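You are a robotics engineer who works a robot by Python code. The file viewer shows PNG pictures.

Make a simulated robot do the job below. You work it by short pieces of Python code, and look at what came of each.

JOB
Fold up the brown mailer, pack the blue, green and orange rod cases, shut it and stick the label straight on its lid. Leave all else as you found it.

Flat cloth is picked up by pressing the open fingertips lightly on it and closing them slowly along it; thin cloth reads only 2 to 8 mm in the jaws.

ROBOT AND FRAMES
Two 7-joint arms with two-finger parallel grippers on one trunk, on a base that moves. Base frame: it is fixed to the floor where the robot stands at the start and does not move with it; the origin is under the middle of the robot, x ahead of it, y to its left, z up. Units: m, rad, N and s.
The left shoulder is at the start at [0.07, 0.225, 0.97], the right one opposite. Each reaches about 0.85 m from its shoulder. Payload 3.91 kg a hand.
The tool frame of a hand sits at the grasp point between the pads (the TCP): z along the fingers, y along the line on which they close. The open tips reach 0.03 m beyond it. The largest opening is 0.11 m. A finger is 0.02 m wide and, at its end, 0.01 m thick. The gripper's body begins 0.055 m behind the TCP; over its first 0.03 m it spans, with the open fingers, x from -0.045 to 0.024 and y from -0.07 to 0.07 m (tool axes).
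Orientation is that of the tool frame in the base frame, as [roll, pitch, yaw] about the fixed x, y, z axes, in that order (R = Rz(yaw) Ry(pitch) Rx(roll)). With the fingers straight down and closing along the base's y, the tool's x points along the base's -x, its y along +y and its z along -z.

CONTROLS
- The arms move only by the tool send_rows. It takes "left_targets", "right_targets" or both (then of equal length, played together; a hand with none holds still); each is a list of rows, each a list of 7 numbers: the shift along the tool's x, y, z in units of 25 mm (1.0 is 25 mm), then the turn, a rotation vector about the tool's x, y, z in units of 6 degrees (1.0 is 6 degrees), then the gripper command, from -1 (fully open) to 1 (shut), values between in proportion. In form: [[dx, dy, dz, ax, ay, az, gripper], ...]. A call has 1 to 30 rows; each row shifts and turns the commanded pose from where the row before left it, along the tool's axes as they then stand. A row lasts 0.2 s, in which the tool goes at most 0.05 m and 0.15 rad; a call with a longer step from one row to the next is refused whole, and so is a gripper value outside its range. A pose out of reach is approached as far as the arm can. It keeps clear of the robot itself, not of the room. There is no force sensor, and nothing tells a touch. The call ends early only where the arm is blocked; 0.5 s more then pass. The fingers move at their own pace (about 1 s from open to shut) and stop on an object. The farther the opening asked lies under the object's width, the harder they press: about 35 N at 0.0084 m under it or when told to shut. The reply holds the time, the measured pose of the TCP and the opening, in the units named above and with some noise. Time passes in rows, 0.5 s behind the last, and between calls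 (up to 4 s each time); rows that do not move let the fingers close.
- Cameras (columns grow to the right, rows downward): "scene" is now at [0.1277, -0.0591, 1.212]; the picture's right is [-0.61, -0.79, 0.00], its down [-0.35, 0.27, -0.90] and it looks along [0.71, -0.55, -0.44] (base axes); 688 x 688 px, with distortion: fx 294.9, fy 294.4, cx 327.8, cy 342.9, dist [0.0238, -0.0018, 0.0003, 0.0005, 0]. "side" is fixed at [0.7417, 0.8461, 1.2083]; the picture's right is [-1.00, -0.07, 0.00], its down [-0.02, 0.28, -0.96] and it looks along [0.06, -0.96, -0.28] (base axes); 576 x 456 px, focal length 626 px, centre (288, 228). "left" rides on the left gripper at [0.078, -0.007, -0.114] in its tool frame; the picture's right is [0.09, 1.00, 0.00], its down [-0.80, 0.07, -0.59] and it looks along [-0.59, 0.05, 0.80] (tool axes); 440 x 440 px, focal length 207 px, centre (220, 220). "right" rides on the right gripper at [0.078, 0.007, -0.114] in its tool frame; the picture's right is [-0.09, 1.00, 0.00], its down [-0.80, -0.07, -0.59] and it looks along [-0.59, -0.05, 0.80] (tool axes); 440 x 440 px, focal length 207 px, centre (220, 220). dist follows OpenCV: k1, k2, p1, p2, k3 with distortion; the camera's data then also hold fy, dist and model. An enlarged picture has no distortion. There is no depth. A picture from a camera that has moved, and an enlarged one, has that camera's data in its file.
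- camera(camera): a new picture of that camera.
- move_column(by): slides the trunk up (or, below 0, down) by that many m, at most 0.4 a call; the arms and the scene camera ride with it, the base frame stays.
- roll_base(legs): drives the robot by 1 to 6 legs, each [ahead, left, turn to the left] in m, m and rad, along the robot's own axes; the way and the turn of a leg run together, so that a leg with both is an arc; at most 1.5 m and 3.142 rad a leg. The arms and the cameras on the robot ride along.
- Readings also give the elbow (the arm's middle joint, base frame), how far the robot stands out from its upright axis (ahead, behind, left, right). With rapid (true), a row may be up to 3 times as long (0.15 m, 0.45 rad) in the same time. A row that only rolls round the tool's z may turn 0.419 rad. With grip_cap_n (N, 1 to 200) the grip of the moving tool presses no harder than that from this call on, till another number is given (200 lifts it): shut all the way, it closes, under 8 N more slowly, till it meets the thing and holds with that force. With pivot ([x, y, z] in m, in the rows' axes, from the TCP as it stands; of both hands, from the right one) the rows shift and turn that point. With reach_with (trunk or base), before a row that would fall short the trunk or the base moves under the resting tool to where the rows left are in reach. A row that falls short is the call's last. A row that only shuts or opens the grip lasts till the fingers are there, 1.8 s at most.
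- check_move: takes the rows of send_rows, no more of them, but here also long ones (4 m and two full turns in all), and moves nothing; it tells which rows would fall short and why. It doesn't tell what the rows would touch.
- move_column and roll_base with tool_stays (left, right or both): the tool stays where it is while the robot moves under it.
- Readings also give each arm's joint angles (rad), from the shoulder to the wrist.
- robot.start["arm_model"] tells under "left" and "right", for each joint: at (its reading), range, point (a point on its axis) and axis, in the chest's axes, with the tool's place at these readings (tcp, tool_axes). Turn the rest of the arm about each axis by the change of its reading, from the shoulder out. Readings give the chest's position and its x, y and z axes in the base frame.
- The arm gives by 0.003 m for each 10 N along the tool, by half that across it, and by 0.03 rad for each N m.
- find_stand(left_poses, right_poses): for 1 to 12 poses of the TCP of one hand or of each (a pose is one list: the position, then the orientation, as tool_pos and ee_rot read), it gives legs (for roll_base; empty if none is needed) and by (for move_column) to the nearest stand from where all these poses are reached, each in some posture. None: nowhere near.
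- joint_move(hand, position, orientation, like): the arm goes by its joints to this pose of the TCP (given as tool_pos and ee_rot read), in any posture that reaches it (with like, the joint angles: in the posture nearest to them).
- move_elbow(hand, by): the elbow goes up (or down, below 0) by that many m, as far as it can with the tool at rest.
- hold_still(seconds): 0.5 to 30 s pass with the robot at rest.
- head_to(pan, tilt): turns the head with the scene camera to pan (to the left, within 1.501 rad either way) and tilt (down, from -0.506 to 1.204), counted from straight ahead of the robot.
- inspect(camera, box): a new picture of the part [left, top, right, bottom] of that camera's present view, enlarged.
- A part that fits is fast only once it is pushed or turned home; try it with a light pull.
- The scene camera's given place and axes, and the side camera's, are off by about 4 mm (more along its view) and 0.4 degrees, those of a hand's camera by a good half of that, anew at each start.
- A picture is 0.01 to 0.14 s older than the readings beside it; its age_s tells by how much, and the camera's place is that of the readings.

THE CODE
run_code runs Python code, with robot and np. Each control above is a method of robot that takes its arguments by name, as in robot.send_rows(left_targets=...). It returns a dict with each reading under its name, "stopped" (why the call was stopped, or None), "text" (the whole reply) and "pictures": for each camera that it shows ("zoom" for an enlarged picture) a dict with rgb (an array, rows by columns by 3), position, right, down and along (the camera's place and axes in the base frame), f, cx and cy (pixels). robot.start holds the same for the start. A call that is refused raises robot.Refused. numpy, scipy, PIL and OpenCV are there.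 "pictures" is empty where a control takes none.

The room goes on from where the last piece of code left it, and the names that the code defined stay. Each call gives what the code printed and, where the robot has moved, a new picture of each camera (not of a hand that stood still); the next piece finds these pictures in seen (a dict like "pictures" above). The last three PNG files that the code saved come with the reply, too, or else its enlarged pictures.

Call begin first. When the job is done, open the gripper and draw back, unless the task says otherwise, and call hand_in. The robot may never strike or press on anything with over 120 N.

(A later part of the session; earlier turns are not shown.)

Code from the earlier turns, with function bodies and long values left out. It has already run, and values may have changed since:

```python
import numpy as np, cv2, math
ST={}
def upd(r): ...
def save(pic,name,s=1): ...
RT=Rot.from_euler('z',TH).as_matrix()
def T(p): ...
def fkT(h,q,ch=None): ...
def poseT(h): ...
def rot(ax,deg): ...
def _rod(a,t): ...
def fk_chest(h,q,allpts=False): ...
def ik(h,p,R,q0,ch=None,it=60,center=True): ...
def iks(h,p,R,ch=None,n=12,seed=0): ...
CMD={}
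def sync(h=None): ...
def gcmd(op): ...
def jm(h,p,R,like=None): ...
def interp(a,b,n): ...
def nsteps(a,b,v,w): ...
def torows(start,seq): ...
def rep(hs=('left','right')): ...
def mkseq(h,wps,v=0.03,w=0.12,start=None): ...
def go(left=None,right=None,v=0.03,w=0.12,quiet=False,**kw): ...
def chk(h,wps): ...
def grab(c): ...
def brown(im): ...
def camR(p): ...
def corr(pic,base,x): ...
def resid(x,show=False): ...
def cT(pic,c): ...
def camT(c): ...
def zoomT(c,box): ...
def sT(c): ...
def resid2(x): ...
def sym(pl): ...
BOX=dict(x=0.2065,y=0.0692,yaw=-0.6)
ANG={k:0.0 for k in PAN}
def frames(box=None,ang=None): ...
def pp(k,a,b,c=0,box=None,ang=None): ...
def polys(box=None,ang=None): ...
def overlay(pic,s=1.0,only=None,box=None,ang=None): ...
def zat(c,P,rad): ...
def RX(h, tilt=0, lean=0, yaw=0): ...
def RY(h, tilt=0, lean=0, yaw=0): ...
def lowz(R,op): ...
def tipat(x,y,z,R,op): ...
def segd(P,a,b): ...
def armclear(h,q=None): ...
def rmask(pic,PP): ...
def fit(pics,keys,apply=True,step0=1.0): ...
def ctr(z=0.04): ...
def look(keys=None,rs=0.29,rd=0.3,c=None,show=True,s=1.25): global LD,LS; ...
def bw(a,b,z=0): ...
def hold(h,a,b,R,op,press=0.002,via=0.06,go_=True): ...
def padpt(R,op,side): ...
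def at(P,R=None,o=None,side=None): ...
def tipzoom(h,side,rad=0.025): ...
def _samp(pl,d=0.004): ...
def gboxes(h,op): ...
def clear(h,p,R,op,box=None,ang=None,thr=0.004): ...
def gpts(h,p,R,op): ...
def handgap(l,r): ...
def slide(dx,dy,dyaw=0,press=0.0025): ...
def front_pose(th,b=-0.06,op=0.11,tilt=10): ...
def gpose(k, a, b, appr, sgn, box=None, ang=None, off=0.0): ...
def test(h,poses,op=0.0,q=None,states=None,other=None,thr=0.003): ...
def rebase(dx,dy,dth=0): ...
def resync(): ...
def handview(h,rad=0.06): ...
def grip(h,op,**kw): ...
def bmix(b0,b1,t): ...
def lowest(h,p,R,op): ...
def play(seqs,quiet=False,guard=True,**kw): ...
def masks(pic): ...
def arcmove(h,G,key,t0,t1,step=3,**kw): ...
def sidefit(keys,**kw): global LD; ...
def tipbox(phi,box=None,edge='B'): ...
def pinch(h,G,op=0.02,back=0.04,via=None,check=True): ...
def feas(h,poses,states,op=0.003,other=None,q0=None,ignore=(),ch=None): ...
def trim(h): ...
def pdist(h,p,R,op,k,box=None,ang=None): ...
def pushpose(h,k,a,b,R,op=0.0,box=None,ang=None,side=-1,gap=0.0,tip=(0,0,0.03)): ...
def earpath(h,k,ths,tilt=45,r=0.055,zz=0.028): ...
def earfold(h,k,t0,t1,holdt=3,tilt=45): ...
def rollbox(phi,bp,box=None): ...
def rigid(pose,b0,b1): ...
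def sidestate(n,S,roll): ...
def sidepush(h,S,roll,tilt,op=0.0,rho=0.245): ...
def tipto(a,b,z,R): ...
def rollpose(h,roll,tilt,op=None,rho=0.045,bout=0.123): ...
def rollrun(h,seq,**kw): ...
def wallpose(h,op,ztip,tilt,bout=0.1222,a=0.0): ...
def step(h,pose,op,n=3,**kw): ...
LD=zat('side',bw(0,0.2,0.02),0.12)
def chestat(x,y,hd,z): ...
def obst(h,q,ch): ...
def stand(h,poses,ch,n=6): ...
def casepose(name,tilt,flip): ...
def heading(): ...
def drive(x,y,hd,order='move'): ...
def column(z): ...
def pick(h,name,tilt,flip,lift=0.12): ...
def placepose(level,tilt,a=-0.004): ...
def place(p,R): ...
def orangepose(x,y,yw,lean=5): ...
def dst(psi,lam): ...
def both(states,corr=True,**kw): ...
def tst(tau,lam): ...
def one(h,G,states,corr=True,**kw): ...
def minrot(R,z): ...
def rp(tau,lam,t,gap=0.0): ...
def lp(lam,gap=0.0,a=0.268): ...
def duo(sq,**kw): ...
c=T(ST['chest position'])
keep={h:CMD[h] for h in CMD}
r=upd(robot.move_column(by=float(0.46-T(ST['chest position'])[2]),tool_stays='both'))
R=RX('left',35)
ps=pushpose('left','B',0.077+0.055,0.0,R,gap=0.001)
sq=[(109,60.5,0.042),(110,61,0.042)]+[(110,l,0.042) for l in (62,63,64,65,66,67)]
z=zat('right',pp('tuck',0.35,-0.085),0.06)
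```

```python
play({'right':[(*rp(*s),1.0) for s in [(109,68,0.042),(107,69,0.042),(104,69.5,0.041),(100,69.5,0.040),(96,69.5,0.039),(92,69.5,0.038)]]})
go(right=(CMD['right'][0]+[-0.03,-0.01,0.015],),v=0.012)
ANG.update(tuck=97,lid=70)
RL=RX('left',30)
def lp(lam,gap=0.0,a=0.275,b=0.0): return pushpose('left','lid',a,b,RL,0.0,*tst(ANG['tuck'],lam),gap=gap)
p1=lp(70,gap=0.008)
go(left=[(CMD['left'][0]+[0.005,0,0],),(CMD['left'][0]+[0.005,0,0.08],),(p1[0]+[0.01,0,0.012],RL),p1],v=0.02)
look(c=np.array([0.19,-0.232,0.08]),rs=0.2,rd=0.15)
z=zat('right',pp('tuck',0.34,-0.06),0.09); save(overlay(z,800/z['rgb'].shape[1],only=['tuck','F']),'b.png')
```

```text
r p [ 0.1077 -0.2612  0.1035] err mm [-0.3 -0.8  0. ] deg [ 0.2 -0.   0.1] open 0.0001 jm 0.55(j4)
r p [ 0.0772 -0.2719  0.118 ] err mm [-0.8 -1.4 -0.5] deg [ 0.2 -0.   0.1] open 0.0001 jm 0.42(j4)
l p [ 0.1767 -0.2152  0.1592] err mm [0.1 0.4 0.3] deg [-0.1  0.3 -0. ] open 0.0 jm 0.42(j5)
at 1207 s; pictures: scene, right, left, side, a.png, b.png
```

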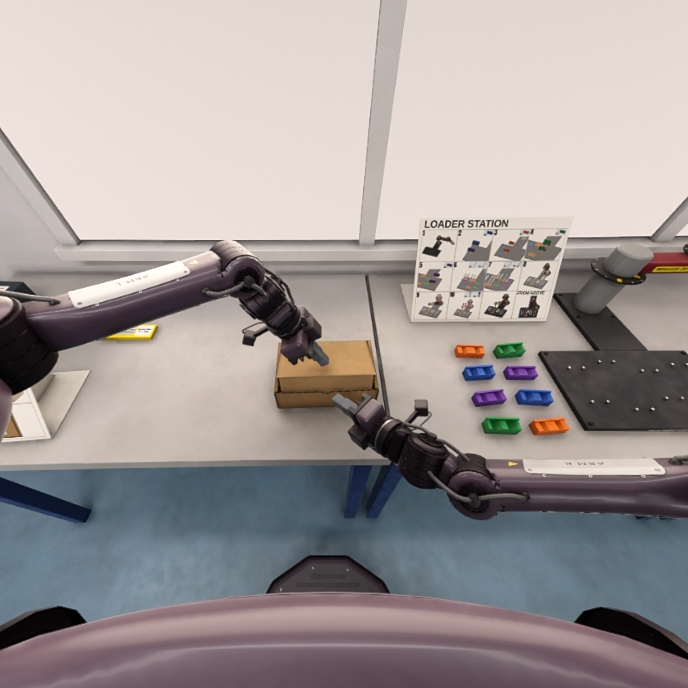

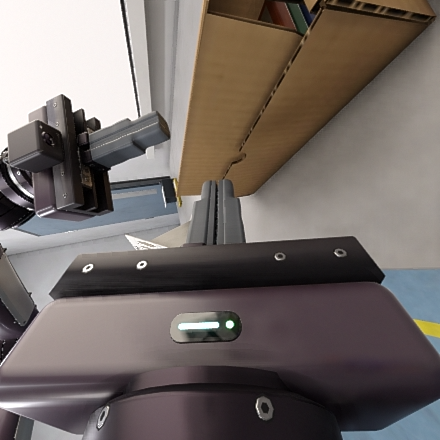

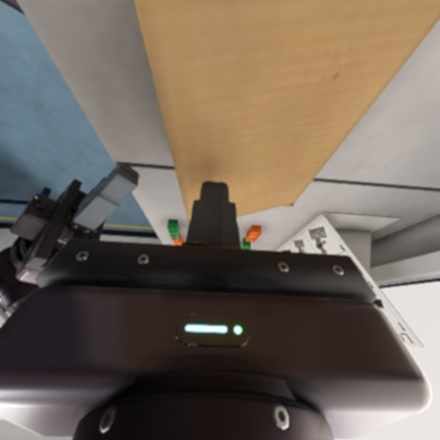

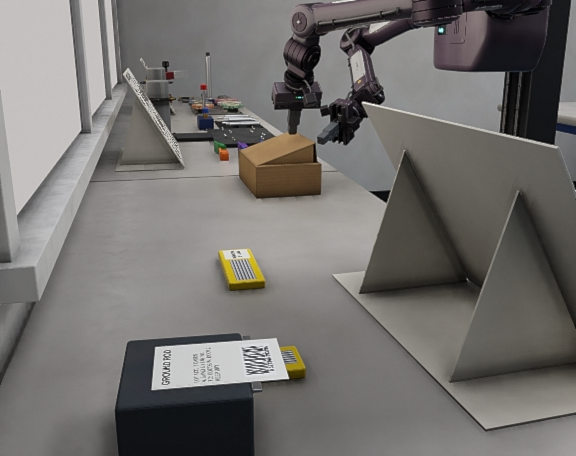

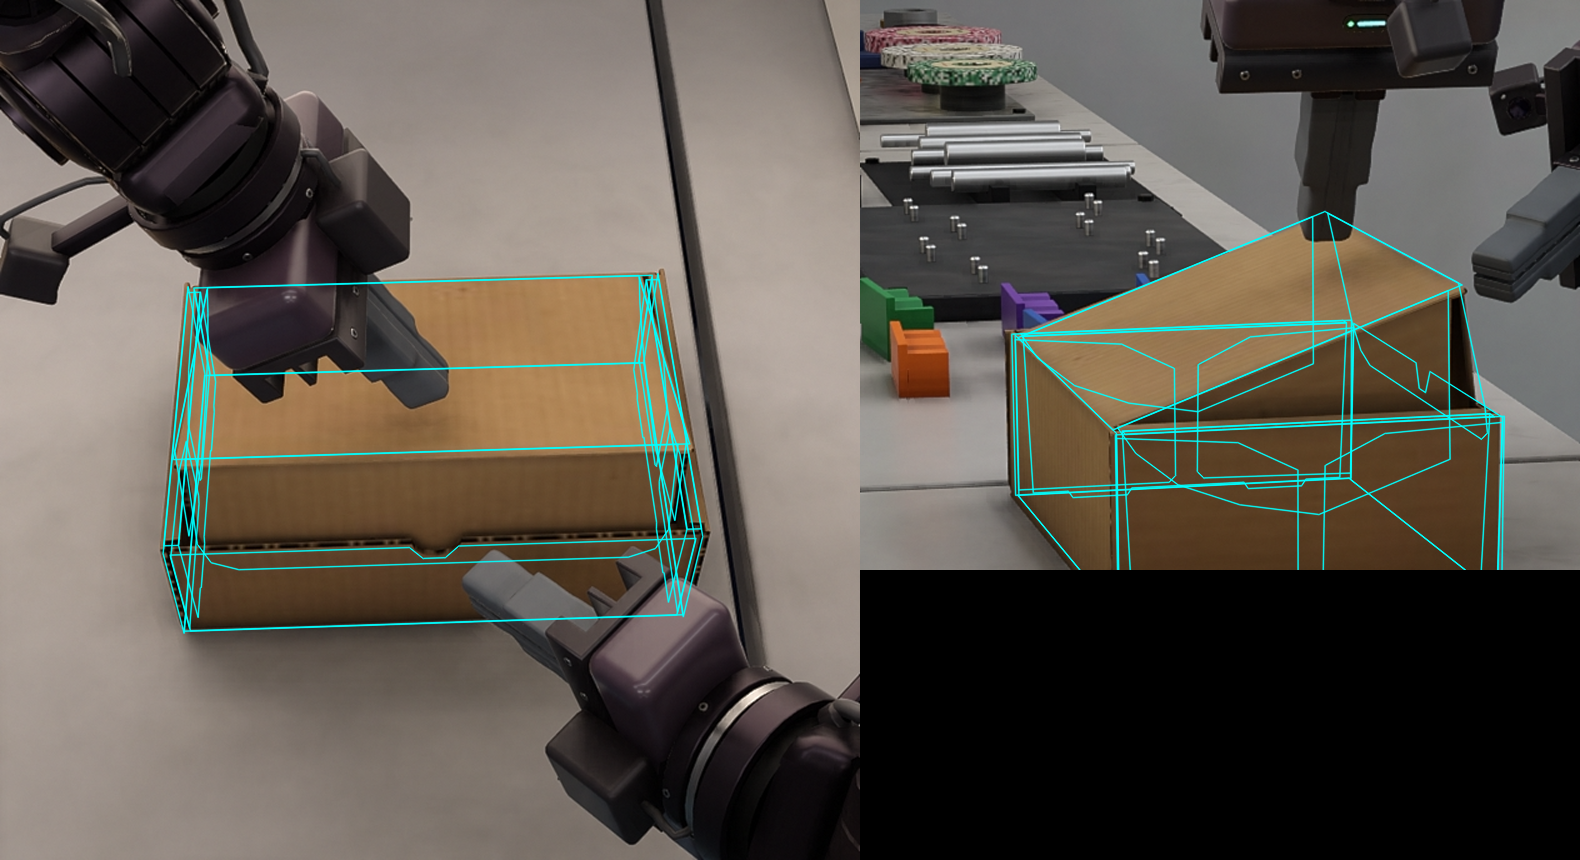

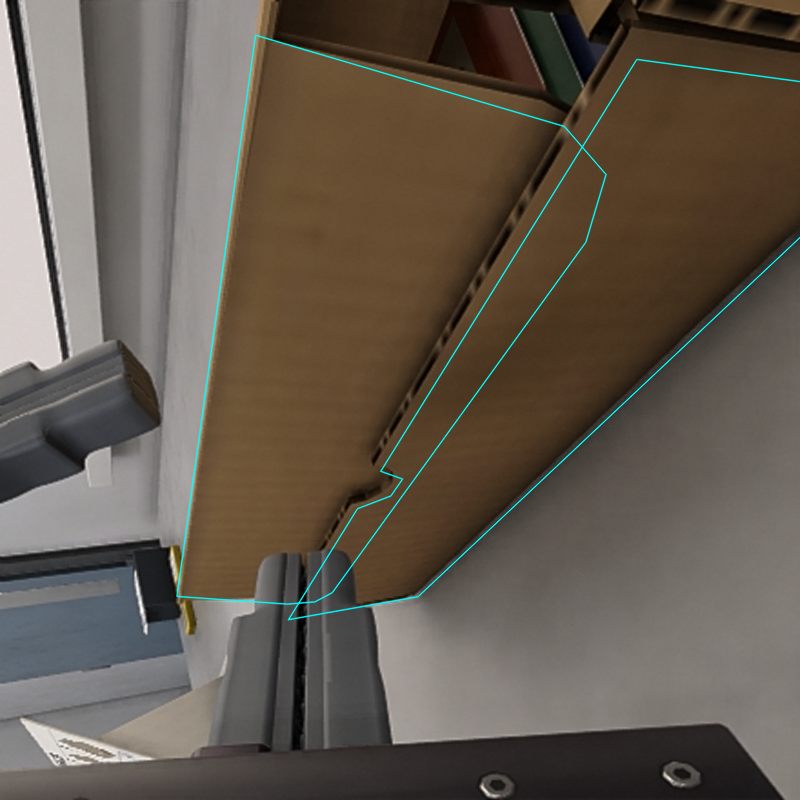

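```python
play({'left':[(*lp(l),1.0) for l in np.arange(69,88.1,1.0)]})
ANG.update(tuck=88,lid=88)
look(c=np.array([0.19,-0.232,0.06]),rs=0.2,rd=0.15)
z=zat('right',pp('F',-0.149,-0.04),0.10); save(overlay(z,800/z['rgb'].shape[1],only=['lid','F']),'b.png')
```

```text
l p [ 0.1625 -0.2158  0.1111] err mm [-1.   0.2  0.8] deg [-0.1  0.2 -0.1] open 0.0 jm 0.52(j5)
at 1211 s; pictures: scene, left, side, a.png, b.png
```

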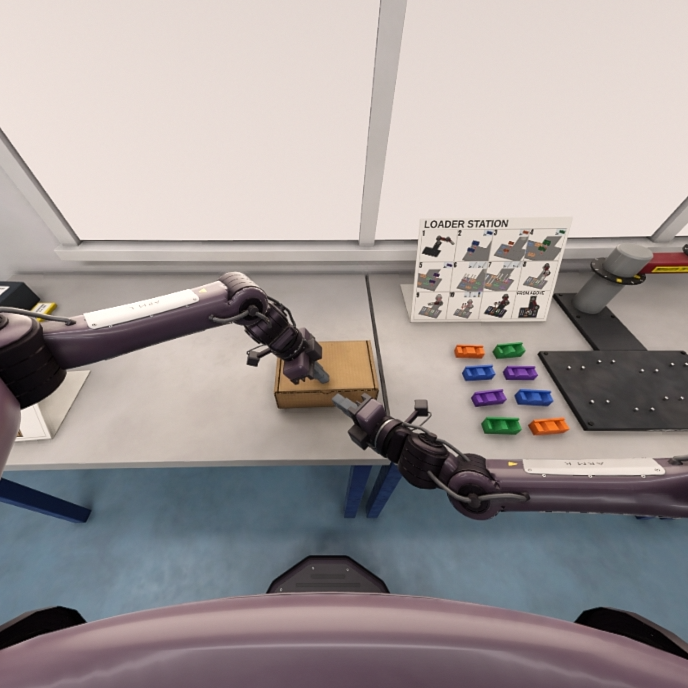

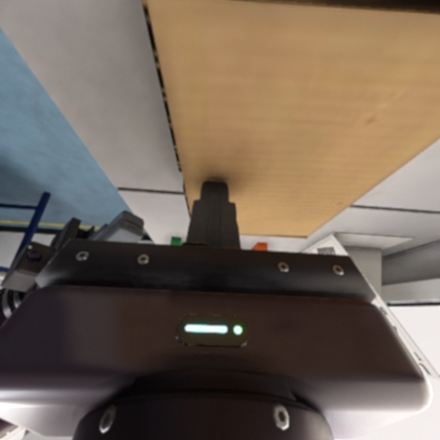

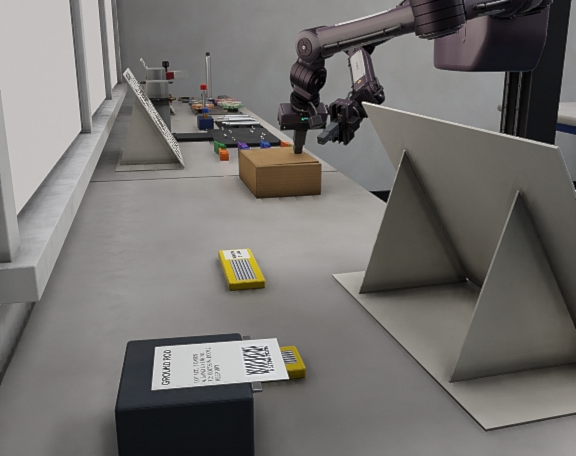

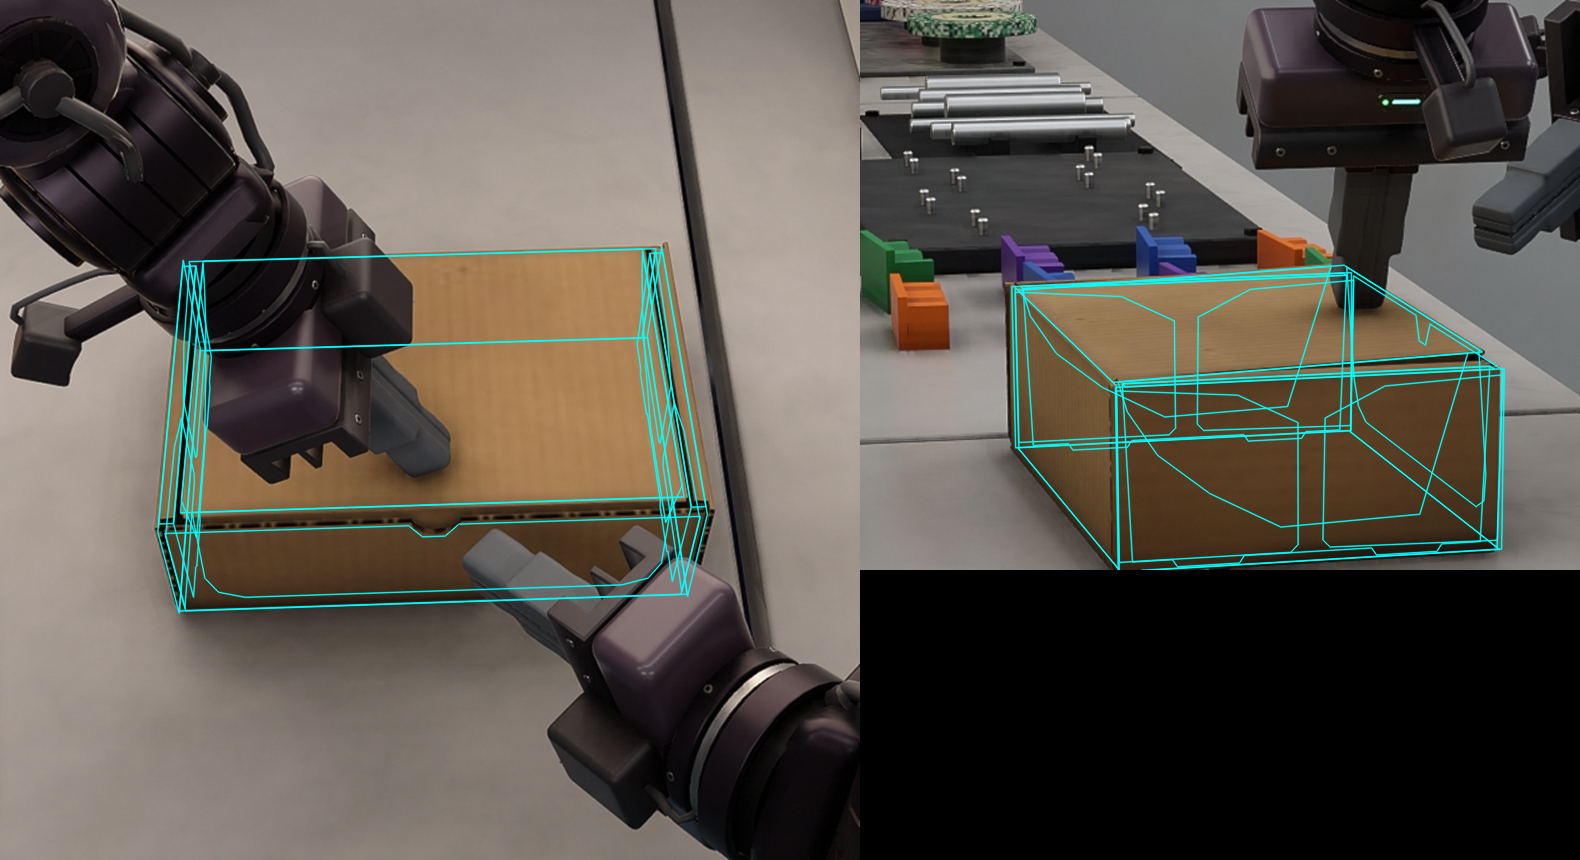

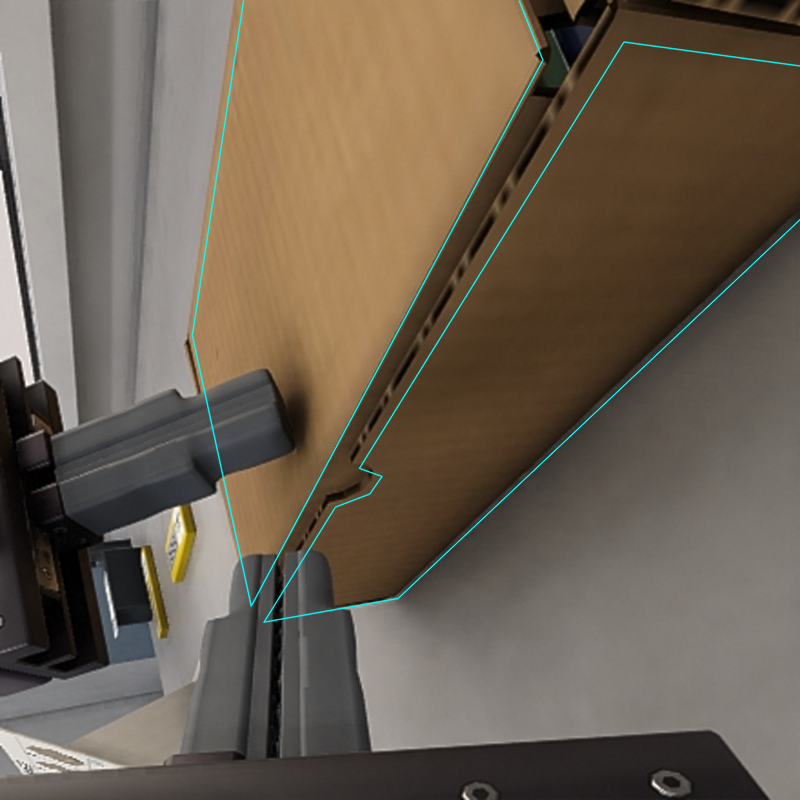

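```python
for l in (89,90,91,92):
    play({'left':[(*lp(l),1.0)]*2})
    if poseT('left')[0][2]-CMD['left'][0][2]>0.002: break
ANG['lid']=90.5
go(right=(CMD['right'][0]+[-0.02,-0.06,0.04],),v=0.02,quiet=True)
upd(robot.hold_still(seconds=25)); rep()
look(c=np.array([0.19,-0.232,0.06]),rs=0.2,rd=0.15)
z=zat('right',pp('F',-0.149,-0.02),0.13); save(z,'b.png',1.6)
```

```text
l p [ 0.1618 -0.2168  0.1085] err mm [-1.6 -0.7  0.5] deg [-0.1  0.3 -0. ] open 0.0 jm 0.52(j5)
l p [ 0.163  -0.2172  0.1074] err mm [-0.2 -1.2  1.7] deg [-0.1  0.3 -0.1] open 0.0 jm 0.53(j5)
l p [ 0.1616 -0.2171  0.1051] err mm [-1.5 -1.1  1.8] deg [-0.1  0.3 -0.1] open 0.0 jm 0.53(j5)
l p [ 0.1625 -0.2164  0.1028] err mm [-0.6 -0.4  1.8] deg [-0.2  0.2 -0.1] open 0.0 jm 0.53(j5)
l p [ 0.1625 -0.2163  0.1028] err mm [-0.6 -0.2  1.8] deg [-0.1  0.2 -0.1] open 0.0 jm 0.53(j5)
r p [ 0.058  -0.3308  0.157 ] err mm [-0.  -0.4 -1.5] deg [ 0.2 -0.   0.1] open 0.0001 jm 0.24(j4)
at 1240 s; pictures: scene, right, left, side, a.png, b.png
```

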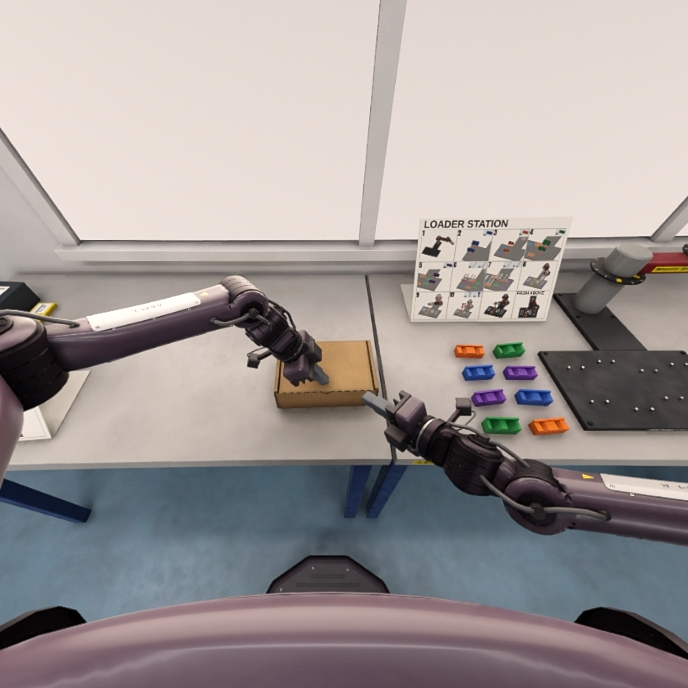

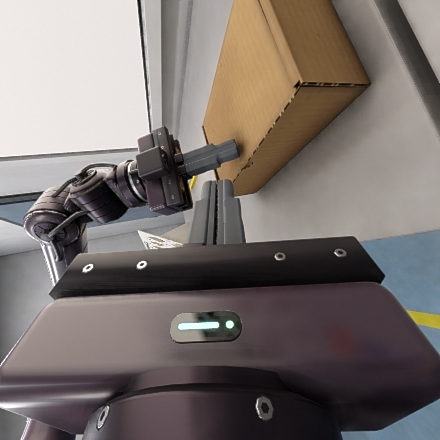

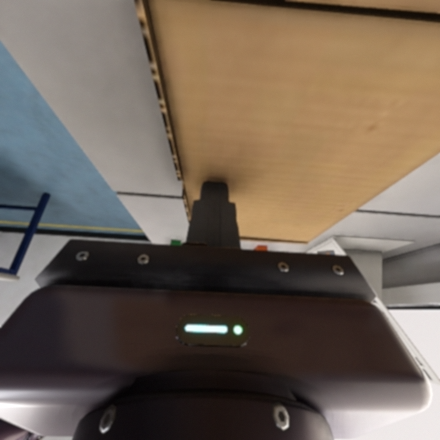

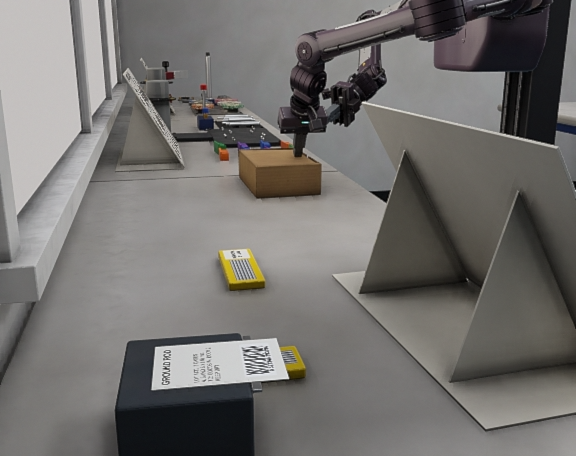

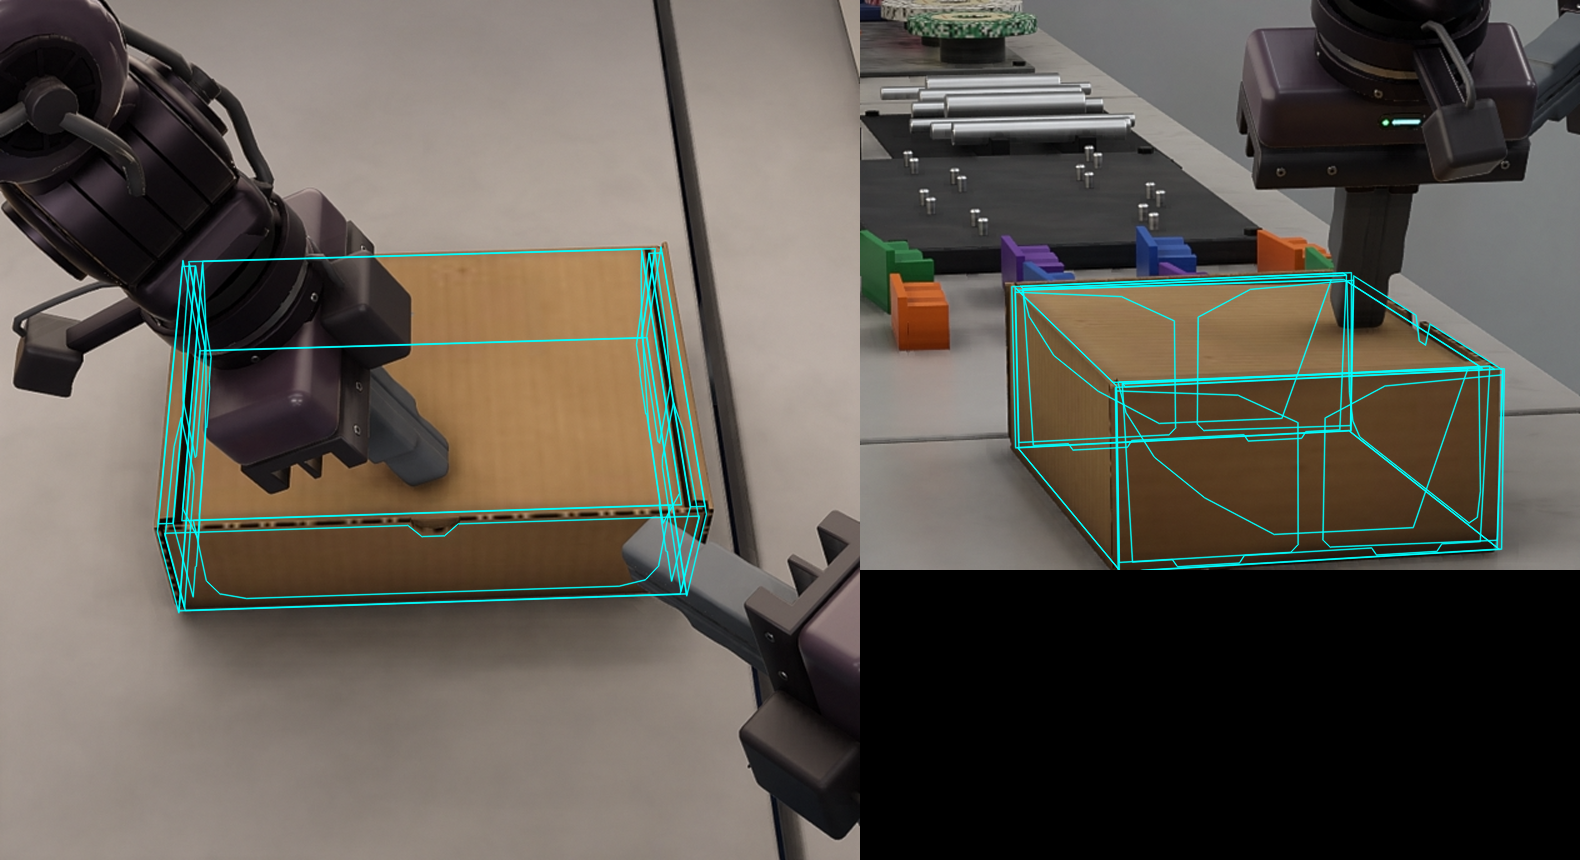

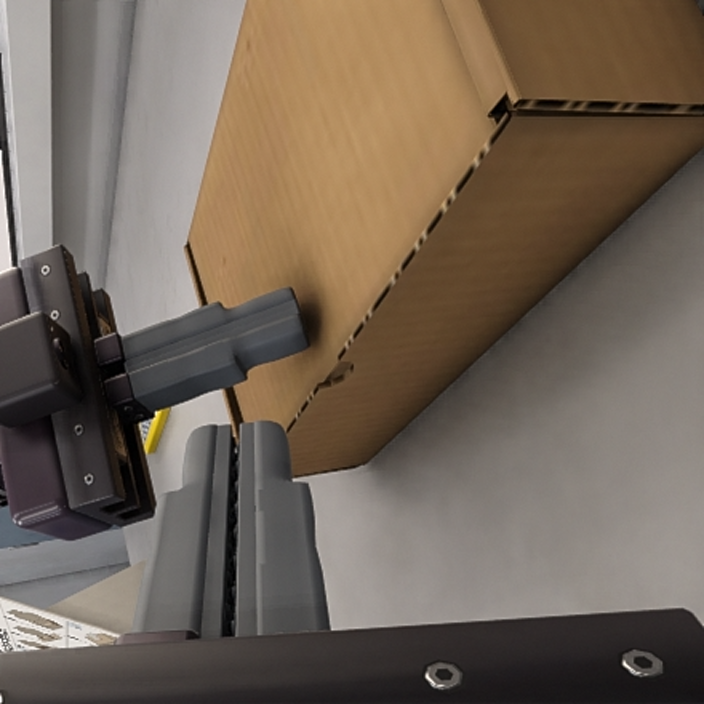

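```python
go(left=(CMD['left'][0]+[0,0,0.02],),v=0.004,quiet=True)
go(left=(CMD['left'][0]+[0.0,0.16,0.07],),right=(CMD['right'][0]+[0.02,-0.10,0.03],),v=0.03)
upd(robot.hold_still(seconds=10))
ANG['lid']=90
look(['x','y','yaw'],c=np.array([0.21,-0.232,0.06]),rs=0.18,rd=0.13)
save(np.hstack([cv2.resize(LS['rgb'],(860,860)),np.vstack([cv2.resize(LD['rgb'],(720,570)),np.zeros((290,720,3),np.uint8)])]),'b.png')
```

```text
l p [ 0.1622 -0.0569  0.1898] err mm [-0.9 -0.8 -1.2] deg [-0.1  0.2  0.1] open 0.0 jm 0.31(j5)
r p [ 0.0804 -0.43    0.1909] err mm [2.4 0.5 2.4] deg [ 0.2 -0.   0.1] open 0.0001 jm 0.26(j4)
fit {'x': 0.2127, 'y': -0.2318, 'yaw': 2.1} cost 4231
at 1253 s; pictures: scene, right, left, side, a.png, b.png
```

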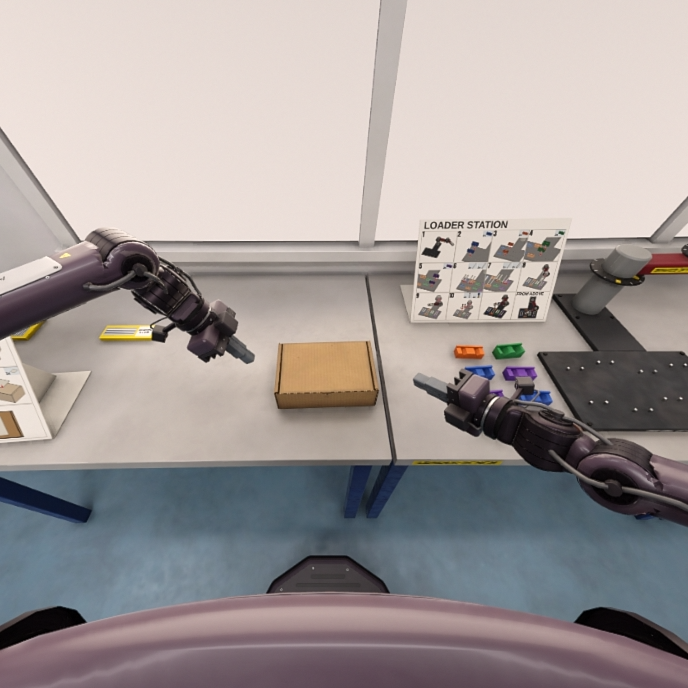

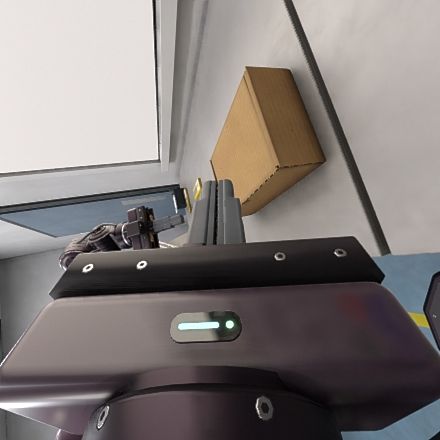

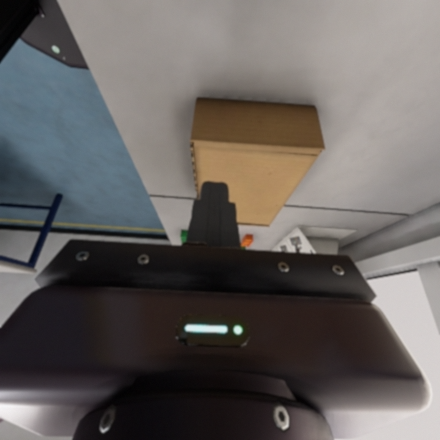

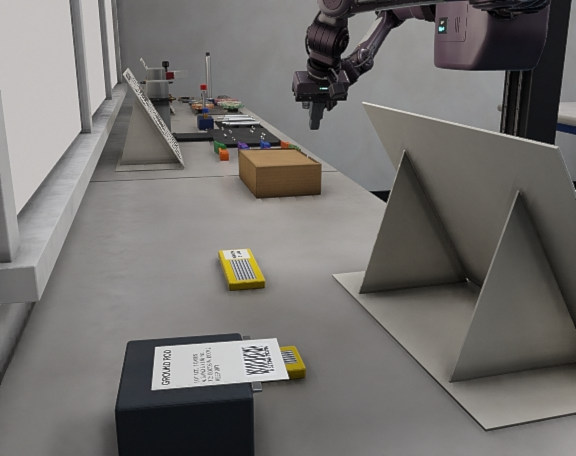

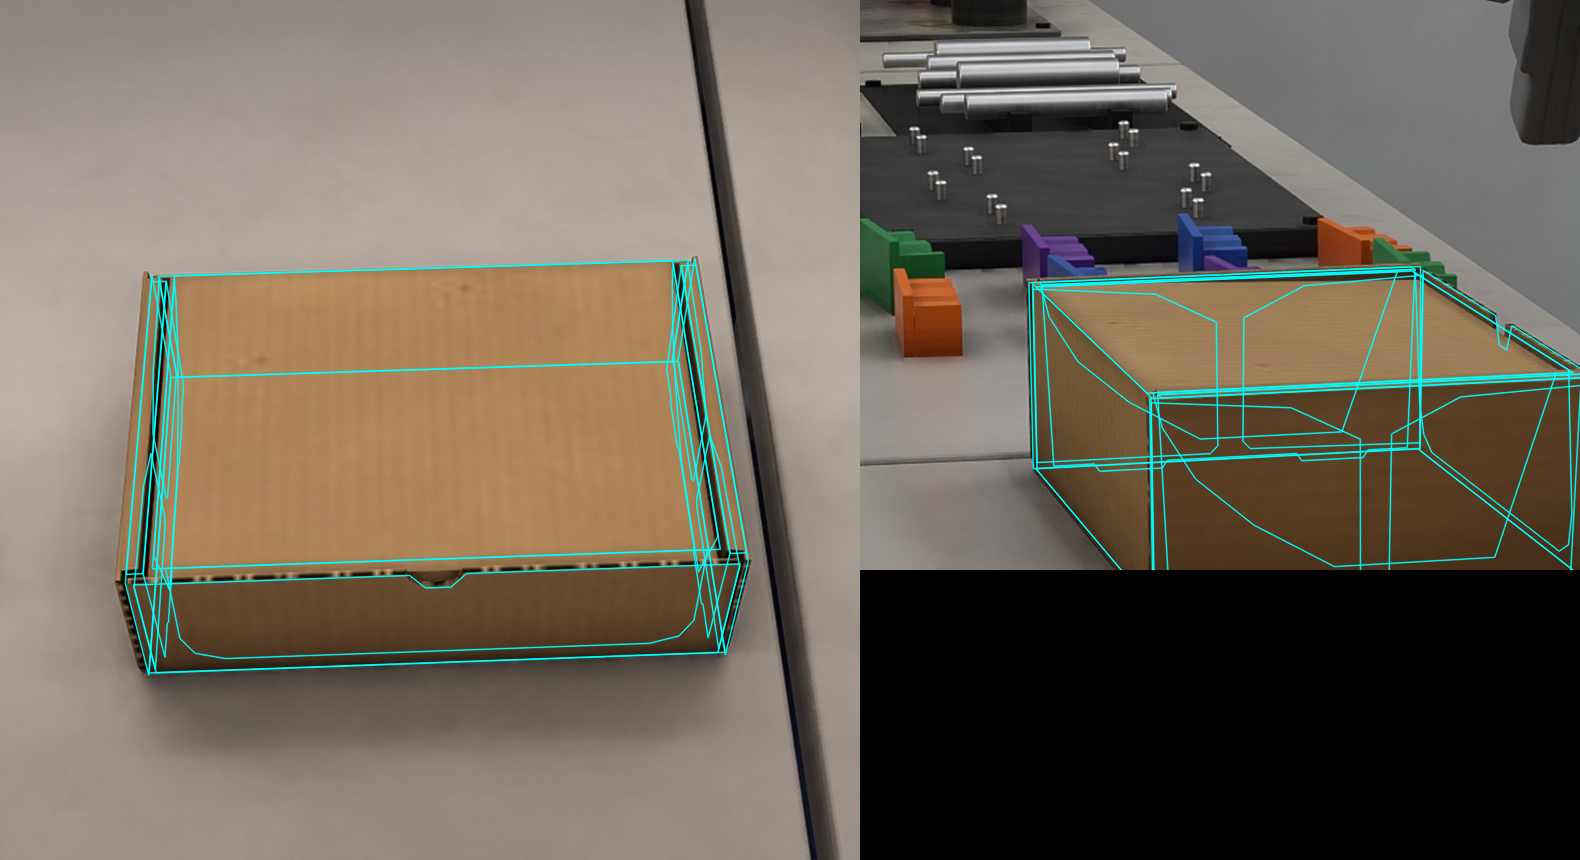

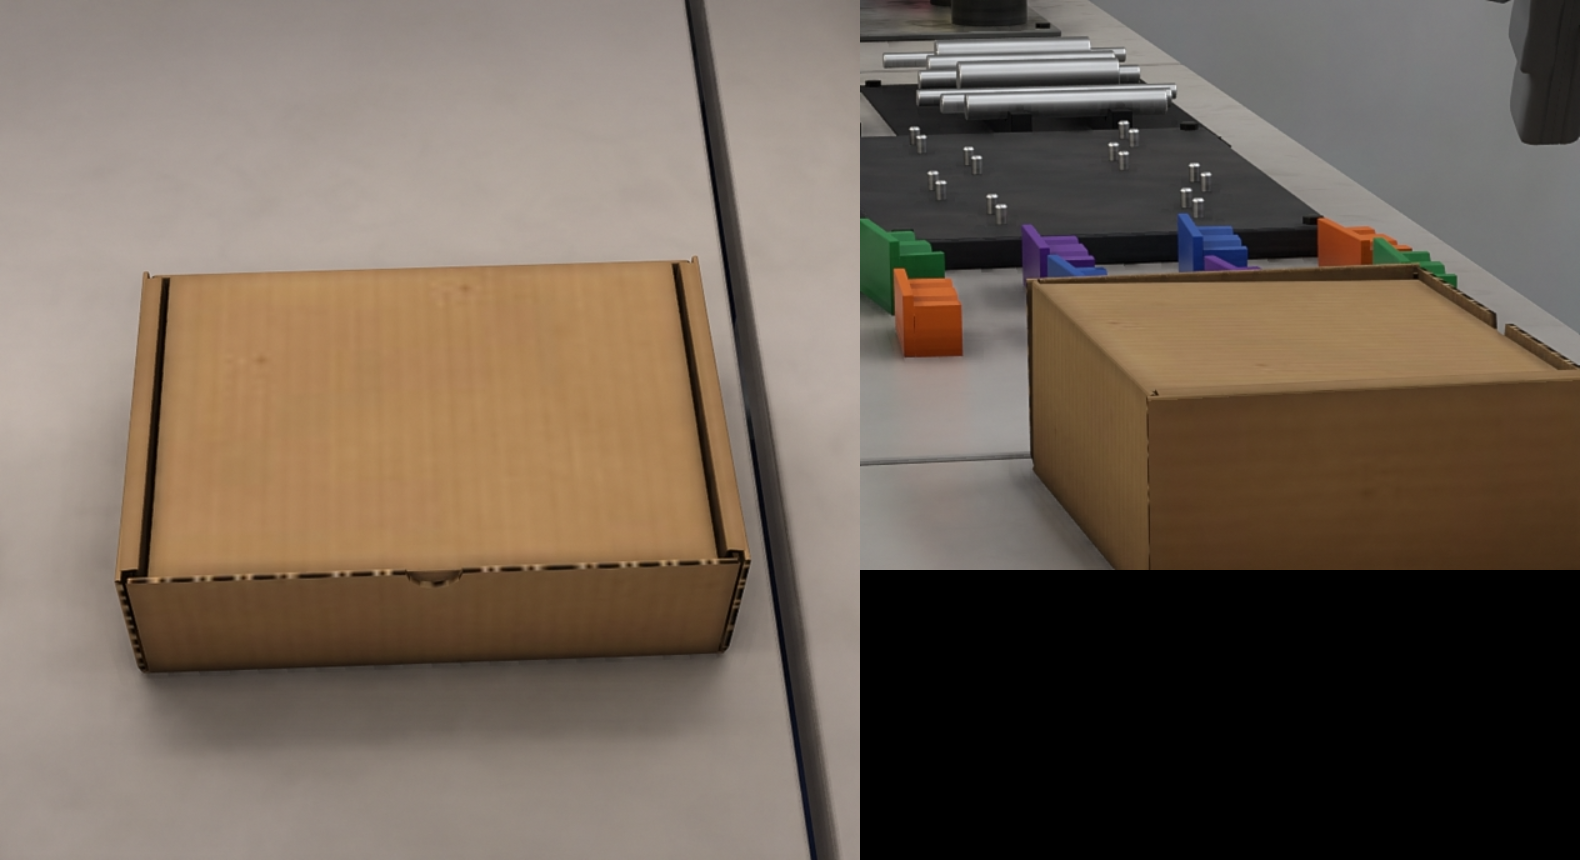

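```python
ANG['lid']=91.3; BOX.update(y=-0.2302)
z=zoomT('side',[100,300,330,456]); save(z,'a.png',2.2)
z=zoomT('side',[220,325,310,405]); save(z,'b.png',2)
import glob; print(sorted(glob.glob('*.png'))[:50])
```

```text
['a.png', 'b.png', 'c.png']
at 1253 s; pictures: a.png, b.png
```

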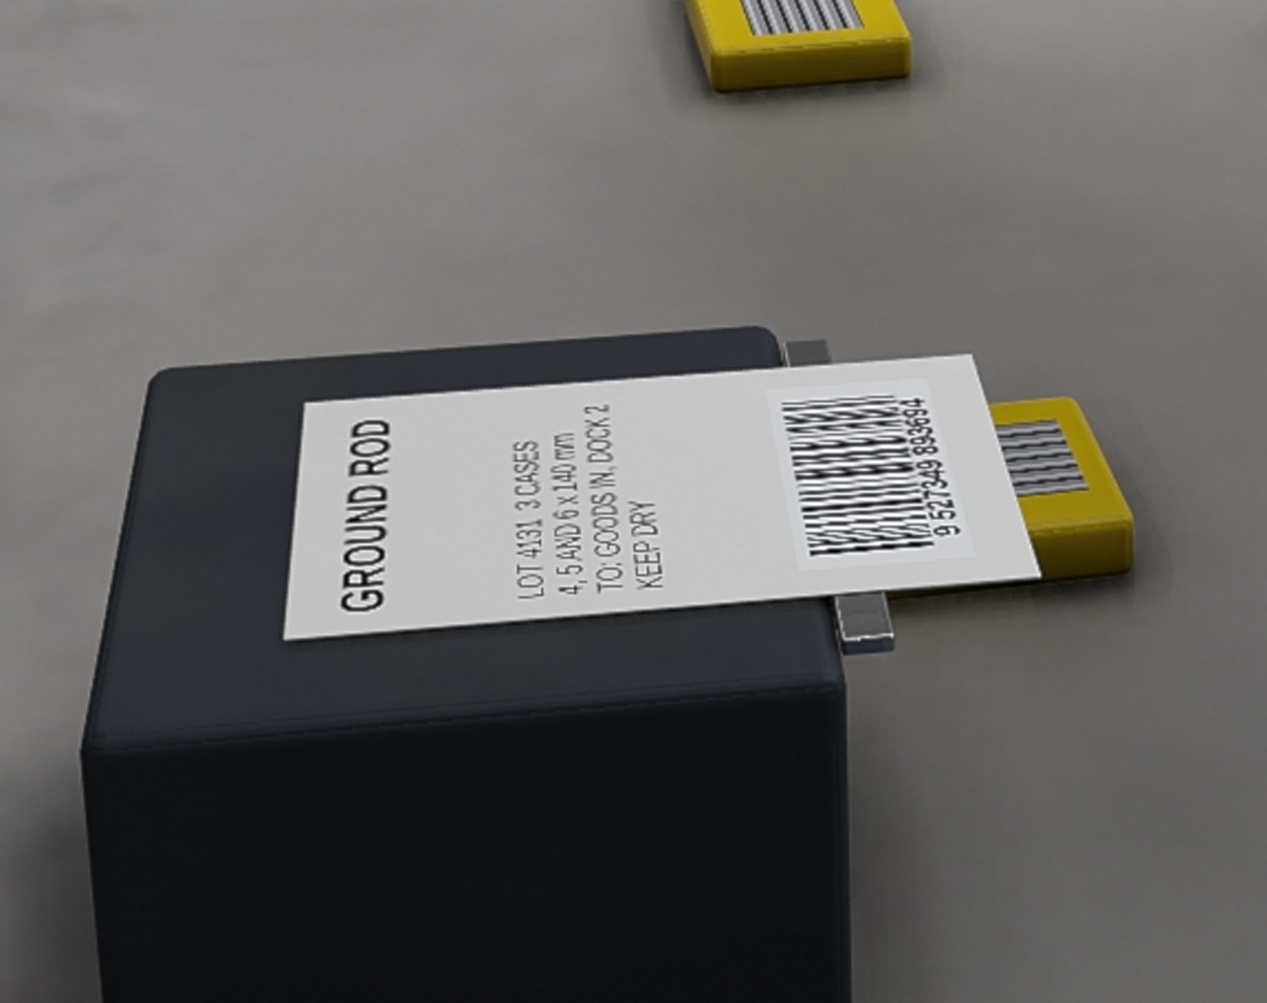

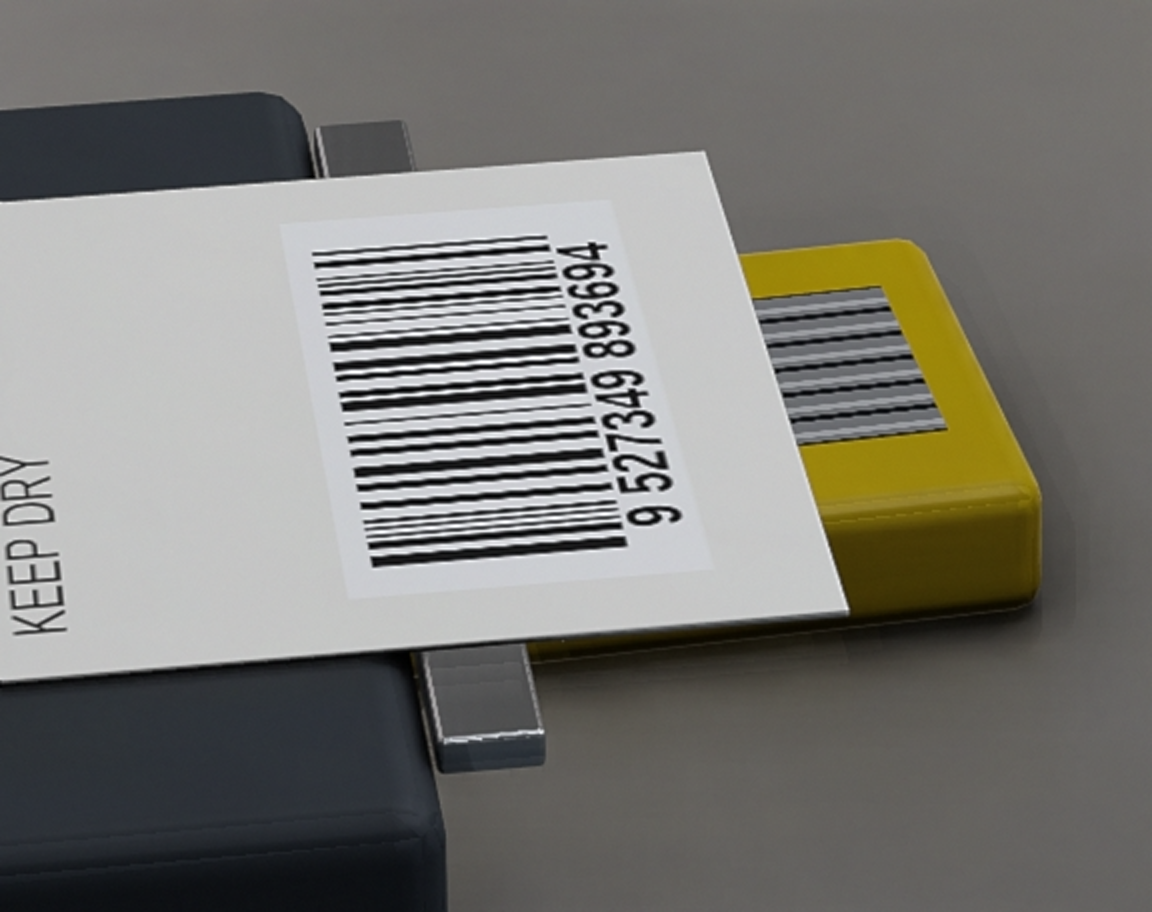

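```python
LAB=dict(c=np.array([0.465,0.779,0.075]),yaw=-2.5); TH=30
def labR(yaw,pitch=0,roll=0): return rot('z',yaw)@rot('y',pitch)@rot('x',roll)
Rrel=np.c_[[math.sin(math.radians(TH)),math.cos(math.radians(TH)),0],[0,0,1],[math.cos(math.radians(TH)),-math.sin(math.radians(TH)),0]]
prel=np.array([-0.0575+0.016,0.008,0])-0.03*Rrel[:,2]
def handfor(c,RLb): return c+RLb@prel, RLb@Rrel
pk=handfor(LAB['c'],labR(LAB['yaw']))
PK=[(pk[0]-0.10*pk[1][:,2]+[0,0,0.06],pk[1]),(pk[0]-0.05*pk[1][:,2],pk[1]),pk,(pk[0]+[-0.03,0,0.06],pk[1])]
print(np.linalg.det(Rrel),pk[0])
print([k for k in ST if 'stand' in k or 'out' in k],{k:ST[k] for k in ST if 'stand' in k})
res=[]
for cx,cy,hd in ((-0.36,0.8,0),(-0.36,0.95,0),(-0.36,0.95,-20),(-0.36,1.1,-20),(-0.36,0.8,-20),(-0.33,1.1,-35)):
  for cz in (0.36,0.46):
    ch=chestat(cx,cy,hd,cz)
    r=feas('left',PK,[(BOX,ANG)]*4,op=0.02,ch=ch,q0=[0.7,0.8,-1.6,1.5,0.3,-0.3,-0.6])
    print(cx,cy,hd,cz,r[0],feas.q[2].round(2),r[2],[obst('left',q,ch) for q in feas.q][2],fkT('left',feas.q[2],ch)[2][3].round(2))
```

```text
1.0 [0.3986 0.8049 0.075 ]
['stands out', "right joints allow a turn about the tool's z of", "left joints allow a turn about the tool's z of", 'right hand out of reach, approached as far as the arm can', 'left hand out of reach, approached as far as the arm can'] {'stands out': [0.581, 0.265, 0.52, 0.593]}
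-0.36 0.8 0 0.36 m0.64 e0.000 [ 0.89  0.23 -1.22  0.86  0.28  0.15 -0.59] {} (0.091, 0.397) [-0.06  1.08  0.18]
-0.36 0.8 0 0.46 m0.00 e1.328 [ 0.92 -0.17 -0.7   0.04  0.    0.67 -1.12] {} (0.055, 0.402) [-0.05  0.96  0.3 ]
-0.36 0.95 0 0.36 m0.02 e0.000 [ 0.99 -0.38 -0.69  0.15  0.11  0.37 -1.14] {} (0.082, 0.397) [-0.05  1.05  0.22]
-0.36 0.95 0 0.46 m0.00 e1.843 [ 0.91 -0.39 -0.51  0.03  0.    0.55 -1.42] {} (0.071, 0.44) [-0.07  1.05  0.31]
-0.36 0.95 -20 0.36 m0.80 e0.000 [ 0.8   0.4  -1.19  1.04  0.47 -0.13 -0.6 ] {} (0.11, 0.397) [0.01 1.16 0.17]
-0.36 0.95 -20 0.46 m0.43 e0.000 [ 0.75  0.1  -1.09  0.47  0.54  0.23 -0.61] {} (0.085, 0.397) [-0.02  1.08  0.25]
-0.36 1.1 -20 0.36 m0.08 e0.001 [ 1.03 -0.32 -0.06  0.12  0.1   0.4  -1.64] {} (0.095, 0.397) [-0.01  1.11  0.23]
-0.36 1.1 -20 0.46 m0.00 e0.053 [ 0.95 -0.29  0.02  0.03  0.    0.56 -1.76] {} (0.093, 0.429) [-0.02  1.12  0.31]
-0.36 0.8 -20 0.36 m0.71 e0.000 [ 0.69  0.8  -1.17  1.3   0.47 -0.04 -0.47] {} (0.105, 0.397) [-0.01  1.13  0.19]
-0.36 0.8 -20 0.46 m0.73 e0.000 [ 0.62  0.55 -1.15  0.89  0.57  0.2  -0.47] {} (0.086, 0.397) [-0.02  1.07  0.25]
-0.33 1.1 -35 0.36 m0.64 e0.000 [ 0.78  0.37 -1.16  1.01  0.63 -0.31 -0.67] {} (0.12, 0.397) [0.08 1.2  0.16]
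-0.33 1.1 -35 0.46 m0.34 e0.000 [ 0.75  0.04 -1.02  0.37  0.68  0.09 -0.62] {} (0.095, 0.397) [0.03 1.12 0.25]
at 1253 s; pictures: none, as the robot has not moved
```

```python
drive(-0.66,-0.232,0)
c=T(ST['chest position'])
RLt=rot('z',20)@pk[1]
tl=(np.array([c[0]+0.50,c[1]+0.33,0.22]),RLt,0.024)
RRt=RX('right',25,15)
tr=(np.array([c[0]+0.34,c[1]-0.28,0.17]),RRt,0.0)
test('left',interp(CMD['left'],tl[:2],7)); chk('left',tl)
test('right',interp(CMD['right'],tr[:2],5)); chk('right',tr)
```

```text
Traceback (most recent call last):
  File "code142", line 1, in <module>
    drive(-0.66,-0.232,0)
    ~~~~~^^^^^^^^^^^^^^^^
  File "code85", line 16, in drive
    r=upd(robot.roll_base(legs=legs))
          ~~~~~~~~~~~~~~~^^^^^^^^^^^
Refused: 29.723 is not a number from -3.14159 to 3.14159
at 1253 s; pictures: none, as the robot has not moved
```

```python
import types
users={}
for n,f in list(globals().items()):
    if isinstance(f,types.FunctionType) and f.__code__.co_filename.startswith('code'):
        names=set(f.__code__.co_names)
        for k in f.__code__.co_consts:
            if isinstance(k,types.CodeType): names|=set(k.co_names)
        for g in names:
            if g in globals() and not callable(globals()[g]) and not isinstance(globals()[g],types.ModuleType): users.setdefault(g,[]).append(n)
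for g,u in sorted(users.items()): print(g,u[:6])
print(RT, math.atan2(RT[1,0],RT[0,0]))
```

```text
ANG ['frames', 'fit', 'arcmove', 'earpath', 'earfold', 'sidestate']
BOX ['frames', 'fit', 'ctr', 'bw', 'slide', 'front_pose']
BPTS ['armclear', 'obst']
CAL ['cT']
CASE ['casepose']
CMD ['sync', 'jm', 'rep', 'mkseq', 'chk', 'slide']
CN ['resid']
FEAT ['grab', 'resid']
GD ['both']
GR ['mkseq', '_play0', 'arcmove', 'rollrun', 'both', 'one']
HA ['tipbox', 'earpath']
HB ['tipbox', 'rollpose']
LD ['look', 'sidefit']
LS ['look']
NV ['resid']
OFF ['wallpose', 'both']
OT ['W', 'T']
PAN ['frames', 'polys', 'clear']
PS ['clear', 'pdist']
RD ['RX', 'RY', 'casepose', 'orangepose']
RL ['lp']
RNG ['ik', 'iks', 'rep', 'test']
RP ['rp']
RT ['W', 'T', 'tp', 'chestT', 'poseT', 'jm']
Rr ['at']
Rrel ['handfor']
SG ['RX', 'RY', 'earpath', 'earfold', 'sidepush', 'rollpose']
ST ['upd', 'pose', 'chestT', 'rep', 'armclear', 'tipzoom']
TH ['heading']
VIEWS ['grab']
_AMn ['fk_chest']
good ['resid']
n ['grab']
op ['at']
prel ['handfor']
q ['feas']
robot ['cam', 'zoom', 'jm', 'chk', 'rebase', 'resync']
sd_ ['at']
seen ['sT']
[[ 0.9608 -0.2773  0.    ]
 [ 0.2773  0.9608  0.    ]
 [ 0.      0.      1.    ]] 0.281
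at 1253 s; pictures: none, as the robot has not moved
```

```python
TH=math.atan2(RT[1,0],RT[0,0]); print(heading()); assert abs(heading())<1
drive(-0.66,-0.232,0)
c=T(ST['chest position'])
RLt=rot('z',20)@pk[1]
tl=(np.array([c[0]+0.50,c[1]+0.33,0.22]),RLt,0.024)
RRt=RX('right',25,15)
tr=(np.array([c[0]+0.34,c[1]-0.28,0.17]),RRt,0.0)
test('left',interp(CMD['left'],tl[:2],7)); chk('left',tl)
test('right',interp(CMD['right'],tr[:2],5)); chk('right',tr)
```

```text
-0.2291831180523295
chest [-0.6583 -0.2293  0.4582] -0.5
0 p[-0.139 -0.031  0.196] e0.000 m0.43(j5) {}
1 p[-0.142 -0.009  0.2  ] e0.000 m0.56(j5) {}
2 p[-0.145  0.013  0.204] e0.000 m0.43(j4) {}
3 p[-0.148  0.035  0.208] e0.000 m0.34(j4) {}
4 p[-0.152  0.057  0.212] e0.000 m0.32(j4) {}
5 p[-0.155  0.079  0.216] e0.000 m0.37(j4) {}
6 p[-0.158  0.101  0.22 ] e0.000 m0.48(j4) {}
every row is in reach
0 p[-0.239 -0.442  0.186] e0.000 m0.19(j4) {}
1 p[-0.259 -0.458  0.182] e0.000 m0.14(j4) {}
2 p[-0.279 -0.475  0.178] e0.000 m0.12(j4) {}
3 p[-0.298 -0.492  0.174] e0.000 m0.14(j4) {}
4 p[-0.318 -0.509  0.17 ] e0.000 m0.18(j4) {}
every row is in reach
at 1257 s; pictures: scene, right, left, side
```

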